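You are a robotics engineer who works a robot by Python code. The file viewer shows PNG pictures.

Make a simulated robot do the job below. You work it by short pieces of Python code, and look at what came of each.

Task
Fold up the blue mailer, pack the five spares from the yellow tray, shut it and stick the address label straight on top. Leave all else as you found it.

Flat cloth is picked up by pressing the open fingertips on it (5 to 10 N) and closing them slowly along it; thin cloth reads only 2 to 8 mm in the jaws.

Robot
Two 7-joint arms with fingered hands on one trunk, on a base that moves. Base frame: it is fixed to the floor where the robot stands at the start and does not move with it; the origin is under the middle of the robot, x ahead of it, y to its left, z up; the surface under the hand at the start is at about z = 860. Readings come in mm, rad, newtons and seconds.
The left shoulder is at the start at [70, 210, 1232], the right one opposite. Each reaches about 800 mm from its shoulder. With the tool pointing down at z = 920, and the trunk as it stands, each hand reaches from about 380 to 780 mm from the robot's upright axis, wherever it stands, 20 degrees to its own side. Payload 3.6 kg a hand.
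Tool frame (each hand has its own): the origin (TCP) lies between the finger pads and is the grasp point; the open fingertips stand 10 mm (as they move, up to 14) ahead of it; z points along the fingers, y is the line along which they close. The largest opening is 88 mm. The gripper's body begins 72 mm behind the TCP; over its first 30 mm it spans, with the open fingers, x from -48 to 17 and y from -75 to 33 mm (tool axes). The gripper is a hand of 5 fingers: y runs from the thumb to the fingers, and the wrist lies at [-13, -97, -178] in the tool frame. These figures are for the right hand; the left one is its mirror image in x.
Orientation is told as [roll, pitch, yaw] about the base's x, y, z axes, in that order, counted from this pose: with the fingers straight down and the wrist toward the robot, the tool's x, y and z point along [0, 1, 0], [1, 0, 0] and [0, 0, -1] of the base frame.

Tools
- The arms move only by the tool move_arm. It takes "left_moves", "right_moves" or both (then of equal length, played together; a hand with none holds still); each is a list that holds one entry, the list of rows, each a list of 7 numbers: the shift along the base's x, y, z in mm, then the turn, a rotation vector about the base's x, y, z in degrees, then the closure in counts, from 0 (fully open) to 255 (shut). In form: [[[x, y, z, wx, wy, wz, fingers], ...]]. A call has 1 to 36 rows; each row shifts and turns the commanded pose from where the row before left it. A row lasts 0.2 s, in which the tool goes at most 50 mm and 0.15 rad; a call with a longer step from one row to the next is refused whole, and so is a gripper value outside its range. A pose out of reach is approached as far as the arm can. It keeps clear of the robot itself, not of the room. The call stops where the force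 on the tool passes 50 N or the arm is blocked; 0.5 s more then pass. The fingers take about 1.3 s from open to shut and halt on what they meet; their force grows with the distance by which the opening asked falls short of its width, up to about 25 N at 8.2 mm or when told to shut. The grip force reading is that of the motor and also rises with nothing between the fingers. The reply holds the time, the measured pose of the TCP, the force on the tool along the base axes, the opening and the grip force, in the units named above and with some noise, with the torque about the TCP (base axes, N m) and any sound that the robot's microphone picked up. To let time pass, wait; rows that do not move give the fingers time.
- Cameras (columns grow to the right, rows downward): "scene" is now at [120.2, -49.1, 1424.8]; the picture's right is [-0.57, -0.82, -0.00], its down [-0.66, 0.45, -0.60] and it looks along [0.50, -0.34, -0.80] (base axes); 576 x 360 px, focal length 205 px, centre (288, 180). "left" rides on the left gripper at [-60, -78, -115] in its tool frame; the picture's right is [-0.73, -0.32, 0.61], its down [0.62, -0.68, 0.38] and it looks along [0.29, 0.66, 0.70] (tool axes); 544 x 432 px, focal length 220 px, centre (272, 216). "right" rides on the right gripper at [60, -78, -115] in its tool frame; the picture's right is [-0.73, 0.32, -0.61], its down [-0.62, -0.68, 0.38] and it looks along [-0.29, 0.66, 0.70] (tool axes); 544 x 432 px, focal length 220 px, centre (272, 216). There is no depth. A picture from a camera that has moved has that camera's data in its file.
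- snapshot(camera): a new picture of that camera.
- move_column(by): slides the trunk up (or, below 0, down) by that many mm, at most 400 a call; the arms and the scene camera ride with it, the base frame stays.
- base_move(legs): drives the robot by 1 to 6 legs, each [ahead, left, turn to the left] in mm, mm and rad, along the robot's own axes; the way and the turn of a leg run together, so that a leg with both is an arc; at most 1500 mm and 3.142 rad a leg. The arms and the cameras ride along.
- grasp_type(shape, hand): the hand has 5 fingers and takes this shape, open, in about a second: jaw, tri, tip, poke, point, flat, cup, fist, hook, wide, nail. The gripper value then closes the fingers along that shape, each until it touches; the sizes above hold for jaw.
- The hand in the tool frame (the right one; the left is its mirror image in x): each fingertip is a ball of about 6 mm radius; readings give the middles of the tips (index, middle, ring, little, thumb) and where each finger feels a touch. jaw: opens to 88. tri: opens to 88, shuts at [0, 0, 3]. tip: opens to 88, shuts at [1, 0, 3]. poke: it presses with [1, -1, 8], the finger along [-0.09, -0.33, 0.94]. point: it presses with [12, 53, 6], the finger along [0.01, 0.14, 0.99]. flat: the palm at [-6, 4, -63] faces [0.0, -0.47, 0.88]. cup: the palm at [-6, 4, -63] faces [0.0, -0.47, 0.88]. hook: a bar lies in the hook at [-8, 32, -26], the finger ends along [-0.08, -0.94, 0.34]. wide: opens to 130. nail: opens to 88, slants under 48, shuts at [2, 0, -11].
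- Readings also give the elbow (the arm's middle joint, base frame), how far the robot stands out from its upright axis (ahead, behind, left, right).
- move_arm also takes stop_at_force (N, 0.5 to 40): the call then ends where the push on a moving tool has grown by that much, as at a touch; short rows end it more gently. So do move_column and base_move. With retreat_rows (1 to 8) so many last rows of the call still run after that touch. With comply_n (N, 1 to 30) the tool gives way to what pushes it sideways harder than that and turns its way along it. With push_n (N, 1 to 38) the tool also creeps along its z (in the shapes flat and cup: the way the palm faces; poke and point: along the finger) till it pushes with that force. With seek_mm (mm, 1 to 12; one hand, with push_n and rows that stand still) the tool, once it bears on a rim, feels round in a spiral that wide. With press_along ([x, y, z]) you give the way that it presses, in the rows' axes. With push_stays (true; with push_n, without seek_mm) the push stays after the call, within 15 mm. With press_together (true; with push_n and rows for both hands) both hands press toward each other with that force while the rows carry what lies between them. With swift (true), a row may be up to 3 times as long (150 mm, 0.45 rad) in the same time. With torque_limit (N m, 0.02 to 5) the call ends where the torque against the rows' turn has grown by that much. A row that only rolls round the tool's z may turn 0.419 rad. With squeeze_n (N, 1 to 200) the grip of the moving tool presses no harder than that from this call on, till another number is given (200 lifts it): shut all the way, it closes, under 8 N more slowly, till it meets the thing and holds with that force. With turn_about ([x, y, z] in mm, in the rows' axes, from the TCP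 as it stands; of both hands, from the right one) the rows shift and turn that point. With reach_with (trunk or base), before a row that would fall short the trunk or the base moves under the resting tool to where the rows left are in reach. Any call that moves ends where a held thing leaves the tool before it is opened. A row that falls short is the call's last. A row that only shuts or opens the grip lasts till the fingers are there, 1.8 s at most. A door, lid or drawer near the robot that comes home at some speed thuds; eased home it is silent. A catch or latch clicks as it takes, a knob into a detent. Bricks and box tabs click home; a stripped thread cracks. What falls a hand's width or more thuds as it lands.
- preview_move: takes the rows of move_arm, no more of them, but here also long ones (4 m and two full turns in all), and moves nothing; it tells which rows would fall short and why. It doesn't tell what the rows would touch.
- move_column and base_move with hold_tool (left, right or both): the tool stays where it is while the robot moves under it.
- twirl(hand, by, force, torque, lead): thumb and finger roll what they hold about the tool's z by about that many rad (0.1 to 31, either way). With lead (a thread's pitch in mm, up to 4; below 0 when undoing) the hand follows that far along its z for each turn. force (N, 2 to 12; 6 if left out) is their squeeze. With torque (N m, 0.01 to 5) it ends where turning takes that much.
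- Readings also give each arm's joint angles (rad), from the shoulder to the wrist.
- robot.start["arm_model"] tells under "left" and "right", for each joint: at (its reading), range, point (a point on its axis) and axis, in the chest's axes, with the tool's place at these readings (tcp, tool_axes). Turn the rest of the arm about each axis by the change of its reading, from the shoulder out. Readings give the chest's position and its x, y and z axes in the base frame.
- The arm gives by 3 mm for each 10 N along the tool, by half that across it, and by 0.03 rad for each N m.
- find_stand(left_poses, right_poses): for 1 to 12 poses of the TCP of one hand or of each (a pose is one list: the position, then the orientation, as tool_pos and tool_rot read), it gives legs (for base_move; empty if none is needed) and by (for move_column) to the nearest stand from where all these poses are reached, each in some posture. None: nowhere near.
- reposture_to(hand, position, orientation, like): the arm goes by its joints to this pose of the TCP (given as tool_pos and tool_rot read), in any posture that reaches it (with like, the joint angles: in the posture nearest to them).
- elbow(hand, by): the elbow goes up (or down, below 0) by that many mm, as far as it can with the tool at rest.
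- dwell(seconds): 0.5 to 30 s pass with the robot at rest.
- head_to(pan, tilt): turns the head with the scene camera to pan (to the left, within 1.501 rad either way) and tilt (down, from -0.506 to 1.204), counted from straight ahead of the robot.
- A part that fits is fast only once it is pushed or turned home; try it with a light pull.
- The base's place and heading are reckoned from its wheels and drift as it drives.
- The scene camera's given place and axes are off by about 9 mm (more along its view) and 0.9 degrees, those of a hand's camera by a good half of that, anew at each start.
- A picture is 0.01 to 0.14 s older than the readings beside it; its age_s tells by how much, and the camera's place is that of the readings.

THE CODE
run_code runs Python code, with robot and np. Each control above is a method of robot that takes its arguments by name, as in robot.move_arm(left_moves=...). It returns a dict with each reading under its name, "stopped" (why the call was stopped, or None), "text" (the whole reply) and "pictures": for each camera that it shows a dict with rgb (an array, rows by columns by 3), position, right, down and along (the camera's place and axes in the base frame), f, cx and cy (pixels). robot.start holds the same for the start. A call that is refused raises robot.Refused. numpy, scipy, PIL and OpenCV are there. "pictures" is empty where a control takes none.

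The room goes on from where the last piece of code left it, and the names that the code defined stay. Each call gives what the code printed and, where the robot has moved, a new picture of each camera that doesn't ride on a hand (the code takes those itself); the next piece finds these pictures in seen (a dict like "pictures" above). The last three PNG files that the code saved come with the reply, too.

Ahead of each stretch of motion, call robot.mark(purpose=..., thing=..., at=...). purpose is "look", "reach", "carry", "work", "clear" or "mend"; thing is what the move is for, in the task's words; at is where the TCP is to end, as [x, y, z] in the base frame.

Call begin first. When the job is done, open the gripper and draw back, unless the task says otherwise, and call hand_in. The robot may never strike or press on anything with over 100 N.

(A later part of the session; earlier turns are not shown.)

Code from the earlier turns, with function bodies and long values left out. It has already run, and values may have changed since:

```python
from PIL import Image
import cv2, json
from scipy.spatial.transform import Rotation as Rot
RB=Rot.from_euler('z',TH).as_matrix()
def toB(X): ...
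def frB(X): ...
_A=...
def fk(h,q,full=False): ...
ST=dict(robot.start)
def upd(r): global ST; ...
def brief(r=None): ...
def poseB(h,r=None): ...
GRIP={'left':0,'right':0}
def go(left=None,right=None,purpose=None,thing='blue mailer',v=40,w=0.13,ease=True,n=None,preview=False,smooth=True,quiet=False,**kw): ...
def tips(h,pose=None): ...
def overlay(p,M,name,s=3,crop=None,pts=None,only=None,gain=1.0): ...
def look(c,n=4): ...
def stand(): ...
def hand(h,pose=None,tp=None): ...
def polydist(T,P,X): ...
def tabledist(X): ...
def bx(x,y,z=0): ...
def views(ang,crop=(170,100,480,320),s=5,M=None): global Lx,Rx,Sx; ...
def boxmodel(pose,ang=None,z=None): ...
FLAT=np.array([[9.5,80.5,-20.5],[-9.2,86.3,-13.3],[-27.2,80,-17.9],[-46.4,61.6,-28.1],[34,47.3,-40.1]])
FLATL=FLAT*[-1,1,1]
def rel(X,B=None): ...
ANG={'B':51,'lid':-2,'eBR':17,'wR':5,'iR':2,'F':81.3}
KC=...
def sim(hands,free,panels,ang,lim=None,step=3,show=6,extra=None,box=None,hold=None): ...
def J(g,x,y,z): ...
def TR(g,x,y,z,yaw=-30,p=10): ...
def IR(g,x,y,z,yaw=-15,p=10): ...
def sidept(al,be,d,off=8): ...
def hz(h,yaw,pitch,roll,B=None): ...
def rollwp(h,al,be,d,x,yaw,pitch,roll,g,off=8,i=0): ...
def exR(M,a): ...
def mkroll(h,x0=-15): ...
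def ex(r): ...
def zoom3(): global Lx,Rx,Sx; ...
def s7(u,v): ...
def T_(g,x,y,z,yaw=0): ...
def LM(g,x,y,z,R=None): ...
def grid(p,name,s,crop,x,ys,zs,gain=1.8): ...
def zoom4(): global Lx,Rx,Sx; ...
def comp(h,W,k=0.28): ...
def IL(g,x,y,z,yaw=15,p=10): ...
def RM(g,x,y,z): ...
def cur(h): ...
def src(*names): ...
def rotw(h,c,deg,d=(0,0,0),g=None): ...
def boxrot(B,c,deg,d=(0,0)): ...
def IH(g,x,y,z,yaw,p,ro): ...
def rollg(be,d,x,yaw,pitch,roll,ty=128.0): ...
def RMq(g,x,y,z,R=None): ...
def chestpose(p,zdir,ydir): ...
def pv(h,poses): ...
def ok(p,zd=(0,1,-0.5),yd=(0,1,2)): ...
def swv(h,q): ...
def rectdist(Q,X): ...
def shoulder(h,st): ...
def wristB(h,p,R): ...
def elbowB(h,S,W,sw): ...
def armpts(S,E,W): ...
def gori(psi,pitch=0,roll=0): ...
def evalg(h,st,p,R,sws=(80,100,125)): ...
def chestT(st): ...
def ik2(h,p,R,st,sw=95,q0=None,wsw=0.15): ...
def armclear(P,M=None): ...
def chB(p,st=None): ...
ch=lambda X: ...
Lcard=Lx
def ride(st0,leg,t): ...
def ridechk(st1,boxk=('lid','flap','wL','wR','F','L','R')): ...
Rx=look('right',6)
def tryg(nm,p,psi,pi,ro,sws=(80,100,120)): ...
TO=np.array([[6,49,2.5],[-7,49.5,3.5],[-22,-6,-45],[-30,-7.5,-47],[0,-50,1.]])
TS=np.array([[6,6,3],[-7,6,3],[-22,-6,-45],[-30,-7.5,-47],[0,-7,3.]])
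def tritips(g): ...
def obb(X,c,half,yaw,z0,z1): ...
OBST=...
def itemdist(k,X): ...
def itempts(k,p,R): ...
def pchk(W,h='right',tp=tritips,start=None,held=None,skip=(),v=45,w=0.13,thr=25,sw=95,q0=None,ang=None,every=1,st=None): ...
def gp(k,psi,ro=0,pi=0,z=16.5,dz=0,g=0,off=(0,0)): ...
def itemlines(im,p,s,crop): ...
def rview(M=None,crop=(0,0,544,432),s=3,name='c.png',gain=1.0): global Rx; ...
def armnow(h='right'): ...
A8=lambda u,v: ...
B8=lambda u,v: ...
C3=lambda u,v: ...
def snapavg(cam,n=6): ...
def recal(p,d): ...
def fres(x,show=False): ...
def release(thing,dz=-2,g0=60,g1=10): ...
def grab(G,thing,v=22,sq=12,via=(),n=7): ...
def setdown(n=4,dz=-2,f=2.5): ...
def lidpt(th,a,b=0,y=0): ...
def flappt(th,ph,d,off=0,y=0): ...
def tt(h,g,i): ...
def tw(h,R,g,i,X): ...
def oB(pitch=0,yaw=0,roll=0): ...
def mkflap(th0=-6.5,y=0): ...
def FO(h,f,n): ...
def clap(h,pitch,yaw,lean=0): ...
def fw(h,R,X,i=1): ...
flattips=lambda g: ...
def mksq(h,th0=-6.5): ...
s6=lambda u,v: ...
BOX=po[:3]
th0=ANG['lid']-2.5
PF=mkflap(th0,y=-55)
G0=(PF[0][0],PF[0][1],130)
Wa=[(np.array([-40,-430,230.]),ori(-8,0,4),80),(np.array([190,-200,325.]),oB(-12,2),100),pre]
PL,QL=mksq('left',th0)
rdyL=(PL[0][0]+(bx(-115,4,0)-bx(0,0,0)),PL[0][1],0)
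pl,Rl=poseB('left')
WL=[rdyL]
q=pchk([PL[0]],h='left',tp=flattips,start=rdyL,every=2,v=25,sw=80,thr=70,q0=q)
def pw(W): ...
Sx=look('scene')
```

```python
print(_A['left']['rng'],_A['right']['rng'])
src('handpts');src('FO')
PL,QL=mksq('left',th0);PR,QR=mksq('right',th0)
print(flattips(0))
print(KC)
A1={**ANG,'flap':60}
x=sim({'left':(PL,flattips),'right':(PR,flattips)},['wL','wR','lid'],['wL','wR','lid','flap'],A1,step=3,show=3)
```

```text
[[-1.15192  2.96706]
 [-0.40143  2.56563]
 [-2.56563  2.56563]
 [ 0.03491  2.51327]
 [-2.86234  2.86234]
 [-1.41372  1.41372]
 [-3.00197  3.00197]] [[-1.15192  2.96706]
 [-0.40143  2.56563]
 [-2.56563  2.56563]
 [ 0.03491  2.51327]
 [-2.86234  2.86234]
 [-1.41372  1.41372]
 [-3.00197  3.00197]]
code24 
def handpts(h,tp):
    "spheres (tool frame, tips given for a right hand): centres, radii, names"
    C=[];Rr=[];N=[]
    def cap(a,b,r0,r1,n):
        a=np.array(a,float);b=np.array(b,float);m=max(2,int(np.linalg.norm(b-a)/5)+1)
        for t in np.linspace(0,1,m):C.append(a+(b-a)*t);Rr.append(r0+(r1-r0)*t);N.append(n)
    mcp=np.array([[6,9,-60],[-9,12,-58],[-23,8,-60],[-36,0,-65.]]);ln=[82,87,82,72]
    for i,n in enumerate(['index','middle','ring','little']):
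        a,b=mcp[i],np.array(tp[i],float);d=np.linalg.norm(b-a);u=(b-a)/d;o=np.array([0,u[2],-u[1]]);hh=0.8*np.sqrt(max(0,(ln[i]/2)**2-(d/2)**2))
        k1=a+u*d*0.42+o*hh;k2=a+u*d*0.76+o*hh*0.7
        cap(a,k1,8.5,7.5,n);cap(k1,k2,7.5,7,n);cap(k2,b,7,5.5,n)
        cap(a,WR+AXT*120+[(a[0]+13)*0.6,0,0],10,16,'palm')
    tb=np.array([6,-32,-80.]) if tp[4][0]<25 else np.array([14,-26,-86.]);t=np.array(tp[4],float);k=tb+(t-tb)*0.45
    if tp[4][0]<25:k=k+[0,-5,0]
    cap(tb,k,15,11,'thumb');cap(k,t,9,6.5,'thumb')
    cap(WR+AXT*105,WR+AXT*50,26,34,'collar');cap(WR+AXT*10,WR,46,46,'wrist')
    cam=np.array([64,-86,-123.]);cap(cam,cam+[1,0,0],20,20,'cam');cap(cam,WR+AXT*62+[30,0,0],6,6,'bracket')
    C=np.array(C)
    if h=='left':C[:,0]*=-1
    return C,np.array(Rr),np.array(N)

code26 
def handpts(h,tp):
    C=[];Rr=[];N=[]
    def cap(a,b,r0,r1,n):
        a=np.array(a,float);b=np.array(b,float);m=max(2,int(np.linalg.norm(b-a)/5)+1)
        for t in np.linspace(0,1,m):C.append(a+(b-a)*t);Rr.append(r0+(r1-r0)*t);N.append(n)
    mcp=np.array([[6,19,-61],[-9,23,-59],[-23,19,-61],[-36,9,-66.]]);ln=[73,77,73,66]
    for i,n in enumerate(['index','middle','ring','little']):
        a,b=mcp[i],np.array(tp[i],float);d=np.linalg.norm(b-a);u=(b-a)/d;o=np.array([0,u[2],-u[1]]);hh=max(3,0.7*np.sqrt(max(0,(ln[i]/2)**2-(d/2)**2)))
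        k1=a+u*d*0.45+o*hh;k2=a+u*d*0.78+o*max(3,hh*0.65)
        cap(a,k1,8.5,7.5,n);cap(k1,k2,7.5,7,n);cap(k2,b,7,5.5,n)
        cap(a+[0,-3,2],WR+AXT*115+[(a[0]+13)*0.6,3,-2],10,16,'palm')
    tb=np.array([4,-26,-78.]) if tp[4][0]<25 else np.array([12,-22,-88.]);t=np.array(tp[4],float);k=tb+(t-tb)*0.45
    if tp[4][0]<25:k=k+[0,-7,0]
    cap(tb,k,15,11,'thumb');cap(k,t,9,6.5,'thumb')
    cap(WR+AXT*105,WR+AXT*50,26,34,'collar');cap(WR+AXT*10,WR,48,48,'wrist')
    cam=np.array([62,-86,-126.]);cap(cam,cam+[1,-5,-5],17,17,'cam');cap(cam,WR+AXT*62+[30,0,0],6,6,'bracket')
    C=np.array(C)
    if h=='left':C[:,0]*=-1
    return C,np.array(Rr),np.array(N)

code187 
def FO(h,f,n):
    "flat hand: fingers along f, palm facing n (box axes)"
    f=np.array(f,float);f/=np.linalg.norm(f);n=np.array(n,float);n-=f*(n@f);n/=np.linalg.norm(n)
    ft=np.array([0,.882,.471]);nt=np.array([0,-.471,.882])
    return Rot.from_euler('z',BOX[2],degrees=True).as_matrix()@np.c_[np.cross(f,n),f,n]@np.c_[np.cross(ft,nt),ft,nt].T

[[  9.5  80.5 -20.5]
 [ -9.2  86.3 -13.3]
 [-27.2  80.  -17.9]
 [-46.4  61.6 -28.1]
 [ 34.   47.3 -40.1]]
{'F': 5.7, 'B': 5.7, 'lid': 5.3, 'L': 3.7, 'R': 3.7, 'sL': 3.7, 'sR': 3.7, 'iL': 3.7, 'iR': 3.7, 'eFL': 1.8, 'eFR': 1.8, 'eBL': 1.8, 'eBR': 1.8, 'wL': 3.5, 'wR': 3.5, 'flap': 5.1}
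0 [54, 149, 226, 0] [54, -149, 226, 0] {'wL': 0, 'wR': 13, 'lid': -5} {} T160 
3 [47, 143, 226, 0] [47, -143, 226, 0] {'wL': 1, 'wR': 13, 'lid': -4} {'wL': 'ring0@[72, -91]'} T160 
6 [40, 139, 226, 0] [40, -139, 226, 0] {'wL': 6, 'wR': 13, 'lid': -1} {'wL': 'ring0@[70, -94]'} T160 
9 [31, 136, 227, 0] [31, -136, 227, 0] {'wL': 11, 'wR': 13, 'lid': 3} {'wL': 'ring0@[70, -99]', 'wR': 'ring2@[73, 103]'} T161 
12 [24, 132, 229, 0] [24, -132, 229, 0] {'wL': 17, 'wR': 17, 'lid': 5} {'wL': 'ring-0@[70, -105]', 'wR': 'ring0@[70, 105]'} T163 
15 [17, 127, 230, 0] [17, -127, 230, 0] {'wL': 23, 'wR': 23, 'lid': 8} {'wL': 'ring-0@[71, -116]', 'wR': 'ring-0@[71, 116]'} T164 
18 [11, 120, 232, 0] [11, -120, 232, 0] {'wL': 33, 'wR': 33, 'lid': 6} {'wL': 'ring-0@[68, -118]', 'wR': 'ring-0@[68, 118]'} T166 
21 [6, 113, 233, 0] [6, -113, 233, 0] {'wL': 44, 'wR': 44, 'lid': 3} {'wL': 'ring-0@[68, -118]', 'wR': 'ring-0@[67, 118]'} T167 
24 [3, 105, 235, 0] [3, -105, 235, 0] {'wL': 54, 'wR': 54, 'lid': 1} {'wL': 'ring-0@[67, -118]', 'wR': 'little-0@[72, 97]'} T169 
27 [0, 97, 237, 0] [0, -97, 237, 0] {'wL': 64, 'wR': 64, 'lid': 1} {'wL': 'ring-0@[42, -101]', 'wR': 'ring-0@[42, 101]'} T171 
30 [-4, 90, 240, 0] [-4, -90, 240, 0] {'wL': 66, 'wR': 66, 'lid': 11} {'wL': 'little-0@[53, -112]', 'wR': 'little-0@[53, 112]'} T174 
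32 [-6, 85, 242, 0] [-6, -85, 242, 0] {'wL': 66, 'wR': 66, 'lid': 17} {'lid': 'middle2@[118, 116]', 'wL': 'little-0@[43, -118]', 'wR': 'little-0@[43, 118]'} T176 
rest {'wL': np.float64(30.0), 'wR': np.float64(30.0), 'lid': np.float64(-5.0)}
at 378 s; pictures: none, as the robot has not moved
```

```python
M=boxmodel([0,0,0],ANG);print({k:M[k][1].round(1).tolist() for k in('lid','wL','sL','iL')})
def sqpose(h,th,ph,pitch,yaw,lean=0,beyond=24,a=100,gap=0,xz=None):
    "flat hand touching the wing's outside; middle fingertip 'beyond' mm past the wing's outer edge"
    R=clap(h,pitch,yaw,lean);k='wL' if h=='left' else 'wR';M=boxmodel(BOX,{**ANG,'lid':th+90-ANG['B'],k:ph})
    e=lidpt(th,a,66*np.sin(np.radians(ph))-beyond) if xz is None else xz
    for y in np.arange(220,90,-0.5):
        w=fw(h,R,(e[0],y,e[2]));H=hand(h,w,flattips(0));d=polydist(*M[k],H[0])[0]-H[1]-1.5*0
        if d.min()<=gap:break
    return w,y,H[2][d.argmin()]
def mksq2(h,th0):
    o=[]
    for th,ph,p,yw,gap in((th0,0,40,22,8),(th0+1,10,40,22,0),(th0+3,25,40,22,0),(th0+6,45,40,19,0),(th0+8,65,40,14,0),(th0+10,82,40,11,0),(th0+11,96,40,10,0)):
        w,y,n=sqpose(h,th,ph,p,yw,gap=gap,beyond=26 if ph<60 else 24,a=98 if ph<60 else 104);o.append(w)
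        if h=='left':print(round(th,1),ph,y,n,rel(w[0]+w[1]@FLATL[1]).round(1))
    return o
PL=mksq2('left',th0);PR=mksq2('right',th0)
x=sim({'left':(PL,flattips),'right':(PR,flattips)},['wL','wR','lid'],['wL','wR','lid','flap'],A1,step=2,show=4)
```

```text
{'lid': [[80.0, 110.2, 78.5], [100.3, 110.2, 226.6], [100.3, -110.2, 226.6], [80.0, -110.2, 78.5]], 'wL': [[80.3, 110.2, 80.4], [80.8, 124.9, 83.4], [82.7, 141.7, 96.0], [85.8, 160.4, 117.4], [89.8, 176.1, 145.7], [96.8, 176.1, 197.3], [99.2, 110.2, 218.8]], 'sL': [[-73.8, 119.8, 80.0], [-73.8, 113.9, 80.2], [73.8, 113.9, 80.2], [73.8, 119.8, 80.0]], 'iL': [[-73.8, 113.9, 80.2], [-70.8, 113.3, 6.4], [-53.1, 113.3, 6.4], [-52.1, 113.3, 3.5], [-28.5, 113.3, 3.5], [-27.5, 113.3, 6.4], [27.5, 113.3, 6.4], [28.5, 113.3, 3.5], [52.1, 113.3, 3.5], [53.1, 113.3, 6.4], [70.8, 113.3, 6.4], [73.8, 113.9, 80.2]]}
-7.8 0 178.5 ring [119.  178.5 168.3]
-6.8 10 168.0 ring [106.  168.  170.3]
-4.8 25 163.0 ring [ 86.3 163.  172.5]
-1.8 45 152.0 ring [ 62.4 152.  173.3]
0.2 65 137.5 ring [ 43.8 137.5 178.6]
2.2 82 123.5 middle [ 34.7 123.5 177.1]
3.2 96 113.0 middle [ 32.6 113.  176.2]
0 [55, 148, 220, 0] [55, -148, 220, 0] {'wL': 0, 'wR': 13, 'lid': -5} {} T154 
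4 [49, 142, 221, 0] [49, -142, 221, 0] {'wL': 0, 'wR': 13, 'lid': -5} {'wL': 'ring-0@[70, -87]'} T155 
8 [43, 138, 222, 0] [43, -138, 222, 0] {'wL': 6, 'wR': 13, 'lid': -1} {'wL': 'ring-0@[71, -94]'} T156 
12 [36, 135, 223, 0] [36, -135, 223, 0] {'wL': 13, 'wR': 13, 'lid': -1} {'wL': 'ring-0@[70, -95]', 'wR': 'ring0@[70, 95]'} T157 
16 [28, 134, 224, 0] [28, -134, 224, 0] {'wL': 15, 'wR': 15, 'lid': 4} {'wL': 'ring-0@[71, -100]', 'wR': 'ring-0@[71, 100]'} T158 
20 [20, 131, 225, 0] [20, -131, 225, 0] {'wL': 22, 'wR': 22, 'lid': 3} {'wL': 'ring-0@[71, -100]', 'wR': 'ring0@[71, 100]'} T158 
24 [13, 128, 225, 0] [13, -128, 225, 0] {'wL': 29, 'wR': 29, 'lid': 3} {'wL': 'ring-0@[71, -101]', 'wR': 'ring-0@[71, 101]'} T159 
28 [6, 123, 225, 0] [6, -123, 225, 0] {'wL': 36, 'wR': 36, 'lid': 3} {'wL': 'ring-0@[66, -97]', 'wR': 'ring-0@[66, 97]'} T159 
32 [0, 118, 225, 0] [0, -118, 225, 0] {'wL': 37, 'wR': 37, 'lid': 10} {'wL': 'ring0@[67, -110]', 'wR': 'ring0@[67, 110]'} T159 
36 [-5, 113, 227, 0] [-5, -112, 227, 0] {'wL': 41, 'wR': 41, 'lid': 13} {'wL': 'ring0@[67, -119]', 'wR': 'ring0@[67, 119]'} T161 
40 [-10, 106, 229, 0] [-10, -106, 229, 0] {'wL': 45, 'wR': 45, 'lid': 15} {'wL': 'ring-0@[64, -124]', 'wR': 'ring-0@[64, 124]'} T163 
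44 [-14, 100, 230, 0] [-14, -100, 230, 0] {'wL': 49, 'wR': 49, 'lid': 17} {'wL': 'ring-1@[56, -123]', 'wR': 'ring-1@[56, 123]'} T164 
48 [-18, 93, 230, 0] [-18, -93, 230, 0] {'wL': 62, 'wR': 62, 'lid': 14} {'wL': 'ring-0@[45, -104]', 'wR': 'ring-0@[45, 104]'} T164 
52 [-21, 85, 229, 0] [-21, -85, 229, 0] {'wL': 71, 'wR': 71, 'lid': 15} {'wL': 'ring-0@[44, -105]', 'wR': 'ring-0@[44, 105]'} T163 
56 [-23, 78, 229, 0] [-23, -78, 229, 0] {'wL': 78, 'wR': 78, 'lid': 21} {'wL': 'little-0@[60, -116]', 'wR': 'little-0@[60, 116]'} T163 
60 [-23, 70, 228, 0] [-23, -70, 228, 0] {'wL': 75, 'wR': 75, 'lid': 40} {'lid': 'ring2@[113, 117]', 'wL': 'little-0@[20, -129]', 'wR': 'little-0@[20, 129]'} T162 
rest {'wL': np.float64(39.0), 'wR': np.float64(39.0), 'lid': np.float64(12.0)}
at 378 s; pictures: none, as the robot has not moved
```

```python
SQ=((0,0,40,22,9,28,98),(1,10,40,22,0,30,98),(3,25,40,20,0,32,98),(5,45,40,13,0,33,98),(7,65,40,7,0,31,100),(9,82,40,5,0,28,103),(11,96,40,6,0,25,104))
def mksq2(h,th0,SQ=SQ):
    o=[]
    for dt,ph,p,yw,gap,by,a in SQ:
        w,y,n=sqpose(h,th0+dt,ph,p,yw,gap=gap,beyond=by,a=a);o.append(w)
        if h=='left':print(round(th0+dt,1),ph,y,n,rel(w[0]+w[1]@FLATL[1]).round(1))
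    return o
PL=mksq2('left',th0);PR=mksq2('right',th0)
x=sim({'left':(PL,flattips),'right':(PR,flattips)},['wL','wR','lid'],['wL','wR','lid','flap'],A1,step=2,show=4)
def drag(h,y=113.5):
    return [fw(h,clap(h,p,yw,ln),lidpt(th,a,b,y)) for th,a,b,p,yw,ln in((17,105,40,45,6,3),(33,107,38,52,6,8),(48,109,36,59,5,13),(61,110,34,65,4,17))]
QL=drag('left');QR=drag('right')
qL=pchk(PL[1:]+QL,'left',flattips,start=PL[0],q0=np.array([1.37,0.98,-1.55,1.88,1.8,-0.67,2.08]),skip=('wL','lid','flap'),v=25,ang=A1)
qR=pchk(PR[1:]+QR,'right',flattips,start=PR[0],q0=np.array([1.34,1.06,-1.52,1.92,1.78,-0.66,2.1]),skip=('wR','lid','flap'),v=25,ang=A1)
print(qL.round(2),qR.round(2))
```

```text
-7.8 0 178.5 ring [121.  178.5 168. ]
-6.8 10 165.5 ring [110.  165.5 169.8]
-4.8 25 160.0 ring [ 92.3 160.  172. ]
-2.8 45 151.0 ring [ 71.1 151.  173.3]
-0.8 65 136.5 ring [ 52.6 136.5 175.1]
1.2 82 123.0 middle [ 40.5 123.  176.9]
3.2 96 113.0 middle [ 33.6 113.  176.3]
0 [57, 148, 220, 0] [57, -148, 220, 0] {'wL': 0, 'wR': 13, 'lid': -5} {} T154 
4 [53, 141, 221, 0] [53, -141, 221, 0] {'wL': 0, 'wR': 13, 'lid': -5} {'wL': 'ring0@[72, -91]'} T155 
8 [47, 136, 222, 0] [47, -136, 222, 0] {'wL': 7, 'wR': 13, 'lid': -3} {'wL': 'ring-0@[72, -97]'} T155 
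12 [41, 132, 223, 0] [41, -132, 223, 0] {'wL': 10, 'wR': 13, 'lid': 2} {'wL': 'ring-0@[72, -102]', 'wR': 'ring2@[75, 106]'} T156 
16 [33, 129, 224, 0] [33, -129, 224, 0] {'wL': 17, 'wR': 17, 'lid': 3} {'wL': 'ring-0@[70, -103]', 'wR': 'ring0@[70, 103]'} T157 
20 [27, 125, 224, 0] [27, -125, 224, 0] {'wL': 23, 'wR': 23, 'lid': 5} {'wL': 'ring0@[71, -109]', 'wR': 'ring0@[71, 109]'} T158 
24 [21, 120, 225, 0] [21, -120, 225, 0] {'wL': 30, 'wR': 30, 'lid': 5} {'wL': 'ring-0@[69, -110]', 'wR': 'ring-0@[69, 110]'} T158 
28 [15, 114, 225, 0] [15, -114, 225, 0] {'wL': 38, 'wR': 38, 'lid': 5} {'wL': 'ring-0@[69, -111]', 'wR': 'ring-0@[69, 111]'} T159 
32 [10, 107, 225, 0] [10, -107, 225, 0] {'wL': 45, 'wR': 45, 'lid': 5} {'wL': 'ring-0@[68, -112]', 'wR': 'ring-0@[68, 112]'} T159 
36 [6, 101, 226, 0] [6, -101, 226, 0] {'wL': 52, 'wR': 52, 'lid': 6} {'wL': 'ring-0@[67, -113]', 'wR': 'ring-0@[67, 113]'} T160 
40 [2, 94, 227, 0] [2, -94, 227, 0] {'wL': 59, 'wR': 59, 'lid': 7} {'wL': 'ring-0@[66, -115]', 'wR': 'ring-0@[66, 115]'} T160 
44 [-3, 88, 227, 0] [-3, -88, 227, 0] {'wL': 66, 'wR': 66, 'lid': 6} {'wL': 'ring-0@[69, -115]', 'wR': 'ring-0@[69, 115]'} T161 
48 [-7, 81, 228, 0] [-7, -81, 228, 0] {'wL': 71, 'wR': 71, 'lid': 9} {'wL': 'ring-0@[45, -98]', 'wR': 'ring-0@[45, 98]'} T162 
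52 [-12, 75, 229, 0] [-12, -75, 229, 0] {'wL': 79, 'wR': 79, 'lid': 12} {'wL': 'ring-0@[43, -101]', 'wR': 'ring-0@[43, 101]'} T163 
56 [-17, 69, 229, 0] [-17, -69, 229, 0] {'wL': 84, 'wR': 84, 'lid': 29} {'lid': 'middle1@[111, -116]', 'wL': 'ring-0@[15, -111]', 'wR': 'ring-0@[15, 111]'} T162 
58 [-19, 66, 228, 0] [-19, -66, 228, 0] {'wL': 98, 'wR': 98, 'lid': 31} {'lid': 'middle-0@[116, -115]', 'wL': 'ring-0@[11, -112]', 'wR': 'ring-0@[11, 112]'} T162 
rest {'wL': np.float64(52.0), 'wR': np.float64(52.0), 'lid': np.float64(5.0)}
11 rows
0 [265, 77, 224] e0 q5:0.51 sw95 {}
1 [260, 70, 225] e0 q5:0.53 sw95 {}
2 [246, 61, 227] e0 q5:0.63 sw95 {}
3 [226, 48, 229] e0 q6:0.87 sw95 {}
4 [212, 30, 230] e0 q3:0.87 sw95 {}
5 [198, 11, 232] e0 q7:0.65 sw95 {}
6 [182, -3, 231] e0 q7:0.56 sw95 {}
7 [164, 2, 223] e0 q7:0.62 sw95 {}
8 [155, 6, 214] e0 q7:0.74 sw95 {}
9 [150, 11, 201] e0 q4:0.80 sw95 {}
10 [150, 14, 188] e0 q6:0.81 sw95 {}
11 [150, 16, 182] e0 q6:0.80 sw95 {}
11 rows
0 [259, -218, 224] e0 q5:0.56 sw95 {}
1 [254, -211, 225] e0 q5:0.59 sw95 {}
2 [241, -201, 227] e0 q5:0.69 sw95 {}
3 [222, -188, 229] e0 q3:0.89 sw95 {}
4 [208, -169, 230] e0 q3:0.88 sw95 {}
5 [195, -150, 232] e0 q7:0.55 sw95 {}
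6 [180, -135, 231] e0 q7:0.47 sw95 {}
7 [161, -139, 223] e0 q7:0.52 sw95 {}
8 [152, -143, 214] e0 q7:0.63 sw95 {}
9 [147, -148, 201] e0 q7:0.75 sw95 {}
10 [147, -151, 188] e0 q4:0.83 sw95 {}
11 [147, -153, 182] e0 q6:0.82 sw95 {}
[ 1.47  0.86 -1.69  1.62  1.94 -0.61  1.97] [ 1.46  0.85 -1.69  1.65  1.87 -0.59  2.06]
at 378 s; pictures: none, as the robot has not moved
```

```python
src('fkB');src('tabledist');print(OBST.keys())
def shift(w,d,g=None): return (w[0]+Rot.from_euler('z',BOX[2],degrees=True).apply(d),w[1],w[2] if g is None else g)
rdyL=shift(PL[0],[-110,22,12])
q0=np.array(ST['left_joint angles']);print(q0)
def jpath(h,qa,qb,tp,n=8):
    for t in np.linspace(0,1,n+1):
        q=qa+(qb-qa)*t;Z,c=chestT(stand());pp,RR,P,AX=fk(h,q,True);p=Z@pp+c;R=Z@RR;P=P@Z.T+c
        H=hand(h,(p,R),tp);Xa,ra=armpts(P[1],P[3],P[5]);X=np.r_[H[0],Xa];rr=np.r_[H[1],ra]
        print(round(t,2),p.round(),'f',(R@[0,.882,.471]).round(2),'n',(R@[0,-.471,.882]).round(2),'card',round((OBST['card'](X)-rr).min()),'tab',round((tabledist(X)-rr).min()),'sw',round(swv(h,q)[0]))
for qi in([1.37,0.98,-1.55,1.88,1.8,-0.67,2.08],[1.37,0.98,-1.55,1.88,-1.34,0.67,-1.06]):
    q,e,mg,P=ik2('left',rdyL[0],rdyL[1],stand(),q0=np.array(qi));print(q.round(2),e,mg);jpath('left',q0,q,flattips(0))
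```

```text
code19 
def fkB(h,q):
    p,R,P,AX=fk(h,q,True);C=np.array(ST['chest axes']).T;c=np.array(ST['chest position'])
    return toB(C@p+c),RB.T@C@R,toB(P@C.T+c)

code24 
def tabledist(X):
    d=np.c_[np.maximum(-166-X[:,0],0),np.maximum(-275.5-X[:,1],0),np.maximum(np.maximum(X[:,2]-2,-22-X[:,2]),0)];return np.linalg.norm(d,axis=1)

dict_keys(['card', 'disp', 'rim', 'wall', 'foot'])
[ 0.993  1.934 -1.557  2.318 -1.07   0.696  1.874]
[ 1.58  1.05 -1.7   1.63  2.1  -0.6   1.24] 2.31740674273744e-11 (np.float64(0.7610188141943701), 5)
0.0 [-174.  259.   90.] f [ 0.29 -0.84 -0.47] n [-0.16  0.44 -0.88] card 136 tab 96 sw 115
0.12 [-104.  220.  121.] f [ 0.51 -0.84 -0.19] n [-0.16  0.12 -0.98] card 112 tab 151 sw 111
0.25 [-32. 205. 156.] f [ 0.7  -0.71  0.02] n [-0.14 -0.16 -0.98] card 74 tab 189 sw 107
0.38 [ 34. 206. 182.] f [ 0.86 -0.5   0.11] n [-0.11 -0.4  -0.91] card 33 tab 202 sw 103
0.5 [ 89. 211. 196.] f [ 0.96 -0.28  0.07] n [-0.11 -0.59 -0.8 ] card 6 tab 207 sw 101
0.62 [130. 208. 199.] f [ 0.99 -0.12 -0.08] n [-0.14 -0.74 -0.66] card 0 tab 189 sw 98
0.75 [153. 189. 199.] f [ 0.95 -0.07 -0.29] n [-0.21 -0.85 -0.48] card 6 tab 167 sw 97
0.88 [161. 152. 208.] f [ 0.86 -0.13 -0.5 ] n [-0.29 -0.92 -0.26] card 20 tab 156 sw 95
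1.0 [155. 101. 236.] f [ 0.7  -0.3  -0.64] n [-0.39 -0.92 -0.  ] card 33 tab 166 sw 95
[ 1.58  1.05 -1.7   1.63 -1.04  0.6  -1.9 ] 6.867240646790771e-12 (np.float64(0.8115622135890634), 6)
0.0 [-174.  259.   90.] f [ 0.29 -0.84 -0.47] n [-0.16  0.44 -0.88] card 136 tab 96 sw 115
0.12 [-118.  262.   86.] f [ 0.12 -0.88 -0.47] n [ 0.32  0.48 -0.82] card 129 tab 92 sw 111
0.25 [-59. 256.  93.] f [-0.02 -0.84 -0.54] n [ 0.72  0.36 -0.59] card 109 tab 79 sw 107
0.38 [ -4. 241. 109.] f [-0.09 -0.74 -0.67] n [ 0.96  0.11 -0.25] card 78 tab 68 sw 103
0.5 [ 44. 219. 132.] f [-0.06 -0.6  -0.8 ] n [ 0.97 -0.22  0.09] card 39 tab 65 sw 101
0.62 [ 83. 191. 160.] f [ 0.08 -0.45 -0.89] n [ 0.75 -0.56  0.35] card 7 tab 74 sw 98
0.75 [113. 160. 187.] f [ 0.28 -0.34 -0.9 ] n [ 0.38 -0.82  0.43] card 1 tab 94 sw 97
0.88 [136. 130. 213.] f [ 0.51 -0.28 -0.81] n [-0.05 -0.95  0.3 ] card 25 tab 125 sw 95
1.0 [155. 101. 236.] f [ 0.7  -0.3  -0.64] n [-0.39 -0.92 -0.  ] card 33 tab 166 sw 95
at 378 s; pictures: none, as the robot has not moved
```

```python
r=go(right=Wa+[G0],purpose='reach',thing='blue mailer (tuck flap)',v=45)
views(ANG,(150,40,420,260),5)
```

```text
t 383.0 stopped None
left B [-171.6  259.6   88.6] rot [-0.006 -0.002 -1.448] F [-0.4  0.2  0.9] gap 49.9 gf 0.1 q [ 1.01  1.94 -1.57  2.32 -1.08  0.7   1.88]
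right B [ 309.1 -125.9  285.3] rot [ 0.    -0.278 -0.237] F [-0.2  0.1 -1.1] gap 42.4 gf 0.1 q [ 1.76  0.22 -1.74  1.01  1.04 -0.97  1.04]
 err right [-1.1  0.6  2.3] [ 0.   0.1 -0.2]
["right joints allow a turn about the tool's z of: [0.873, -1.047]"]
at 383 s; pictures: scene, a.png, b.png, c.png
```

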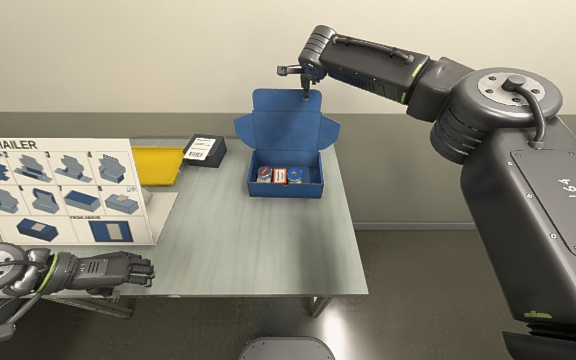

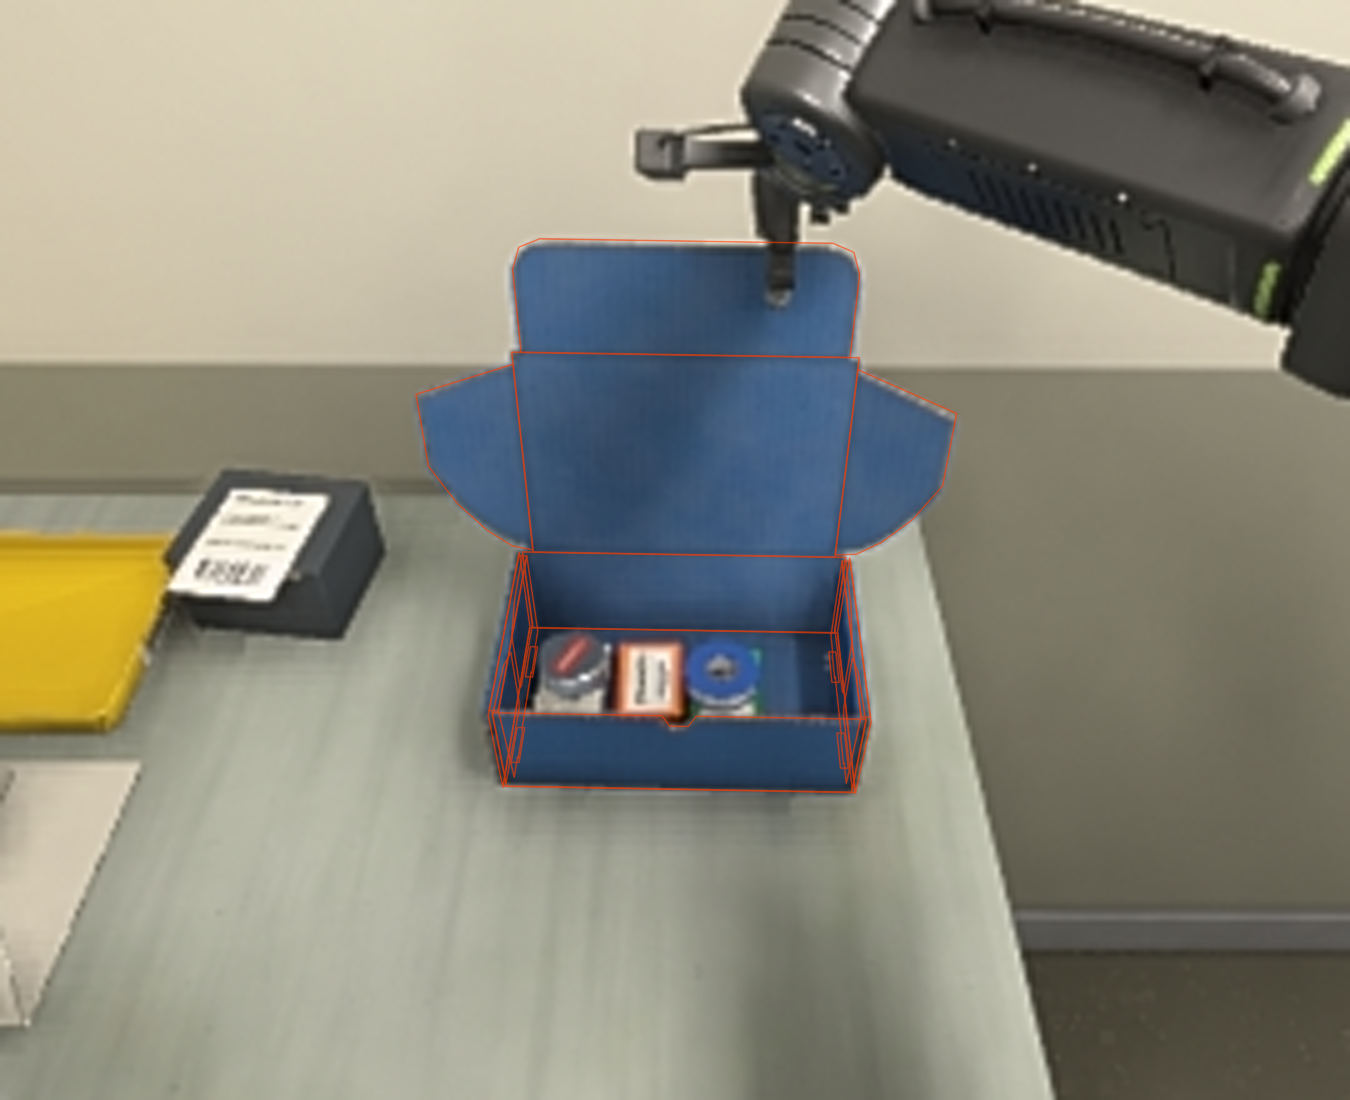

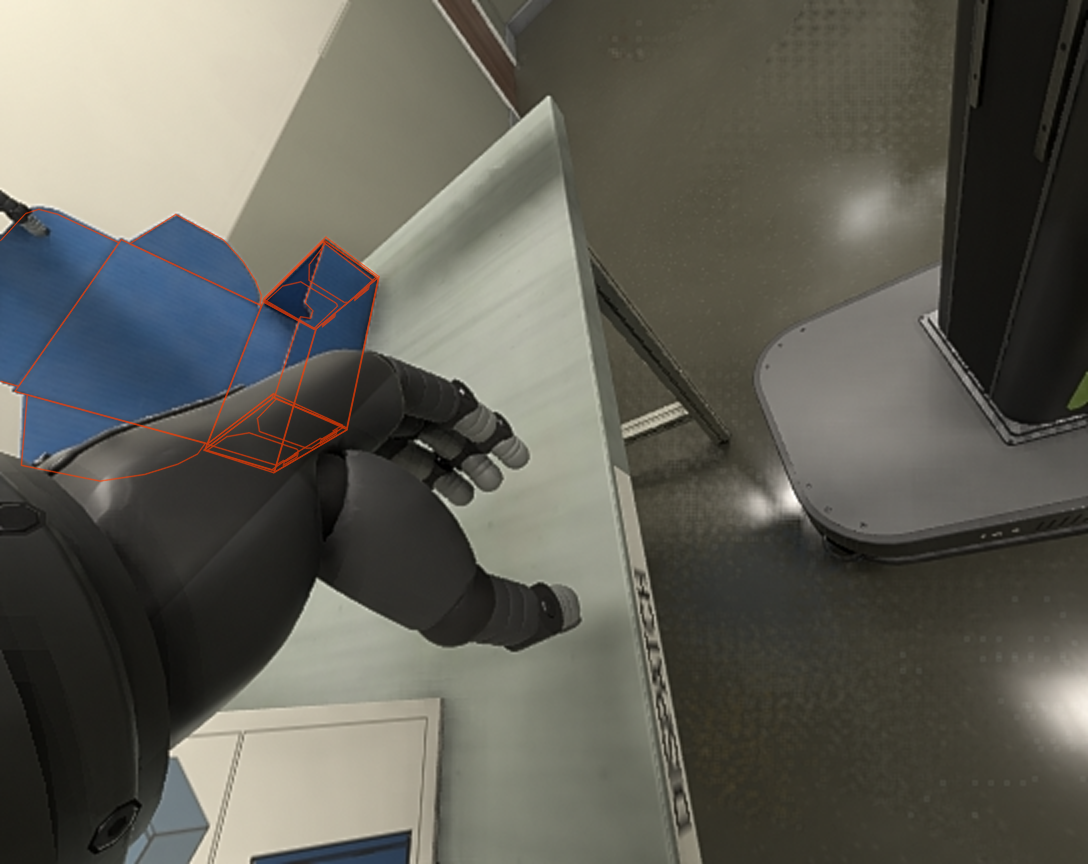

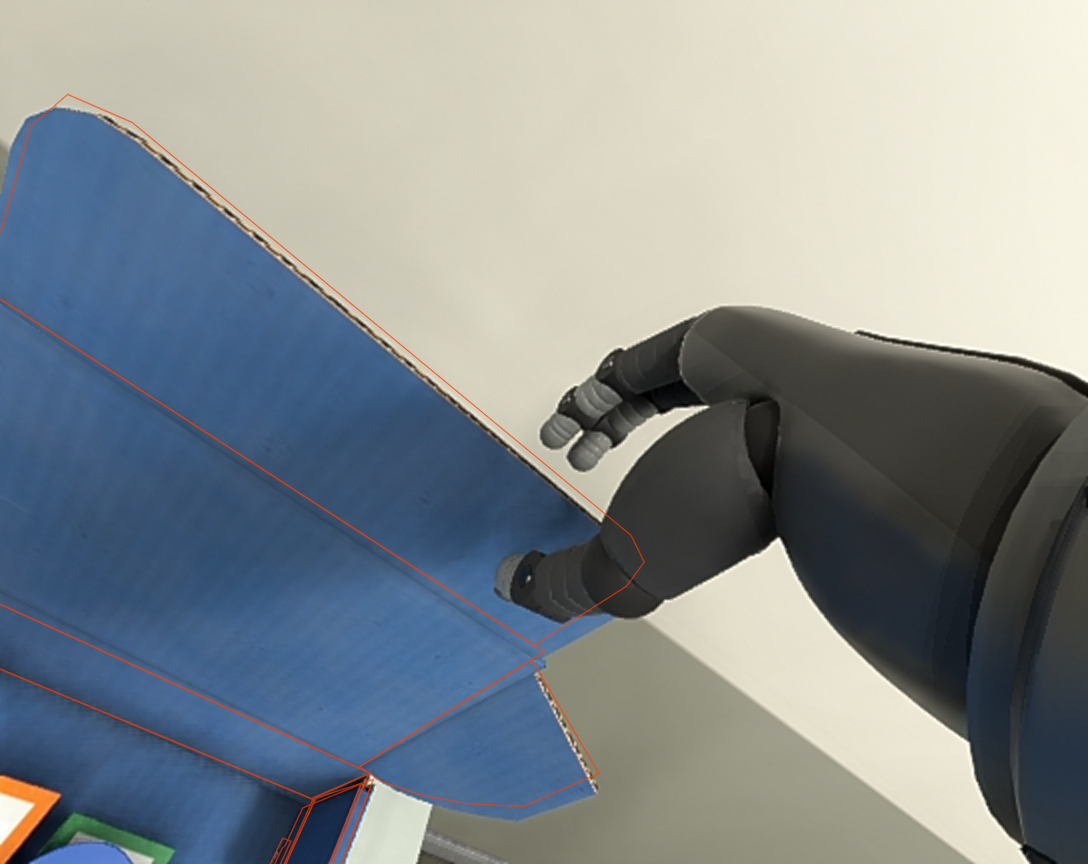

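```python
overlay(Rx,None,'c.png',4,(0,30,340,432),gain=1.3)
def raydist(p,uv,A,B):
    d=p['along']+p['right']*(uv[0]-p['cx'])/p['f']+p['down']*(uv[1]-p['cy'])/p['f'];d=RB.T@(d/np.linalg.norm(d));o=toB(p['position']);n=np.cross(d,B-A);n/=np.linalg.norm(n);return (A-o)@n,n
M=boxmodel(BOX,ANG);P=M['flap'][1];print(P.round(1))
for uv in((105,117),(350,312),(600,520)): print('top',raydist(Rx,np.array(uv)/2,P[3],P[4]))
for uv in((0,313),(270,492),(530,660)): print('crease',raydist(Rx,np.array(uv)/2,P[0],P[7]))
print(tips('right'))
```

```text
[[ 306.9   32.9  226.6]
 [ 313.9   32.7  277.3]
 [ 315.5   27.8  290. ]
 [ 315.9   15.   294.9]
 [ 312.5 -158.1  294.9]
 [ 311.6 -170.9  290. ]
 [ 309.8 -175.8  277.3]
 [ 302.8 -175.6  226.6]]
top (np.float64(-2.9770077357508375), array([-0.58454835,  0.01139231, -0.8112789 ]))
top (np.float64(-1.928066139030863), array([-0.57810884,  0.01126681, -0.81588187]))
top (np.float64(-2.6888060176139623), array([-0.5827826 ,  0.01135789, -0.81254873]))
crease (np.float64(-3.0513428514444167), array([-0.83005958,  0.0161771 , -0.55744004]))
crease (np.float64(-4.674705742870199), array([-0.8352054 ,  0.01627738, -0.54969717]))
crease (np.float64(-5.6071659517672785), array([-0.83812909,  0.01633436, -0.5452273 ]))
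[[ 335.97119056 -119.83571799  288.6573319 ]
 [ 337.14623609 -133.06524467  289.70083172]
 [ 290.28046233 -146.5224298   328.2032137 ]
 [ 287.07428214 -156.05323426  334.31665584]
 [ 283.09099601 -125.65674253  274.12665067]]
at 383 s; pictures: c.png
```

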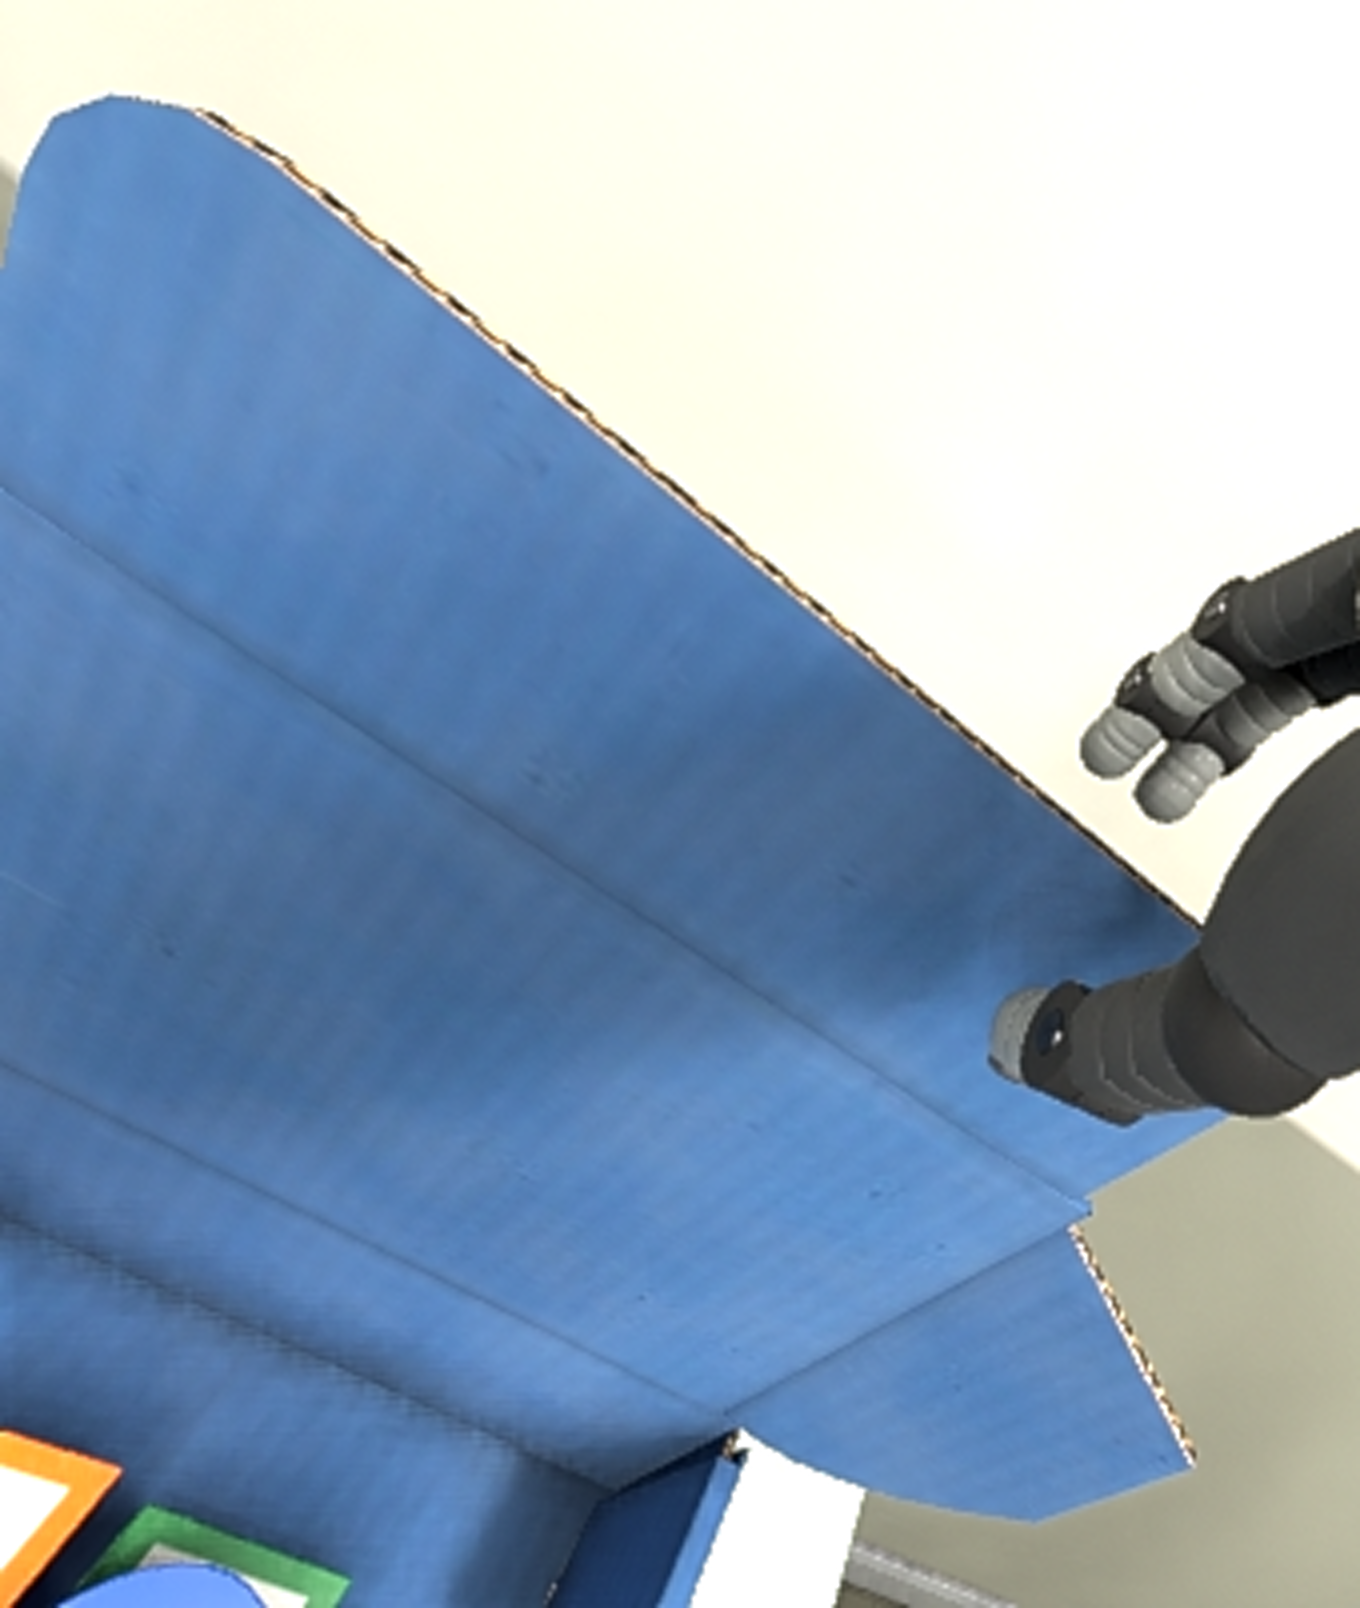

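```python
def mkflap(th0=-6.5,y=0,d=52):
    P=[tw('right',oB(p),255,(0,0,3),flappt(th,ph,d,0,y)+[0,0,-1.5]) for th,ph,p in((th0,0,-16),(th0+1,12,-28),(th0+1,28,-42),(-4,52,-59),(-2,80,-74))]
    P+=[tw('right',oB(p),g,1,flappt(th,ph,d,7,y-7)+[0,0,-1.5]) for th,ph,p,g in((0,97,-76,205),(2,113,-76,150))]
    return P
PF=mkflap(th0,-55)
d=frB(PF[0][0])-frB(poseB('right')[0])
robot.mark(purpose='reach',thing='blue mailer (tuck flap)',at=[float(x) for x in frB(PF[0][0])])
rows=[[*(d/2),0,0,0,200],[*(d/2),0,0,0,255]]+[[0,0,0,0,0,0,255]]*5
r=upd(robot.move_arm(right_moves=[[[float(v) for v in x] for x in rows]],squeeze_n=25));GRIP['right']=255;brief(r)
if r['right_finger_gap']<6 and not r['stopped']:
    r=go(right=PF[1:5],purpose='work',thing='blue mailer (tuck flap)',v=16,w=0.13)
views({**ANG,'lid':0.5,'flap':80},(150,40,420,260),5)
```

```text
t 385.0 stopped None
left B [-171.4  259.6   88.6] rot [-0.006 -0.002 -1.448] F [ 1.  -0.2  0.3] gap 49.9 gf 0.0 q [ 1.01  1.94 -1.57  2.32 -1.08  0.7   1.88]
right B [ 311.3 -127.1  277.2] rot [ 0.    -0.276 -0.237] F [-0.8  0.7  0.4] gap 0.9 gf 24.8 q [ 1.75  0.22 -1.74  1.    1.03 -0.96  1.05]
t 387.6 stopped None
left B [-172.   259.4   88.7] rot [-0.005 -0.005 -1.448] F [ 0.7  0.2 -0.3] gap 49.9 gf 0.0 q [ 1.01  1.93 -1.57  2.32 -1.08  0.7   1.88]
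right B [ 233.1 -125.7  242.8] rot [ 0.013 -1.296 -0.239] F [-0.2 -3.2  8.1] gap 0.1 gf 24.8 q [ 1.34  0.43 -1.82  1.6  -0.7  -1.41  2.01]
 err right [-1.8 -0.7  4.7] [ 0.2 -0.3  0.4]
['right_touch: [[8.9, -0.6, 3.0], [-8.0, 1.1, 2.3], -, -, [0.2, -2.5, 2.2]]', "right joints allow a turn about the tool's z of: [1.396, -2.094]"]
at 388 s; pictures: scene, a.png, b.png, c.png
```

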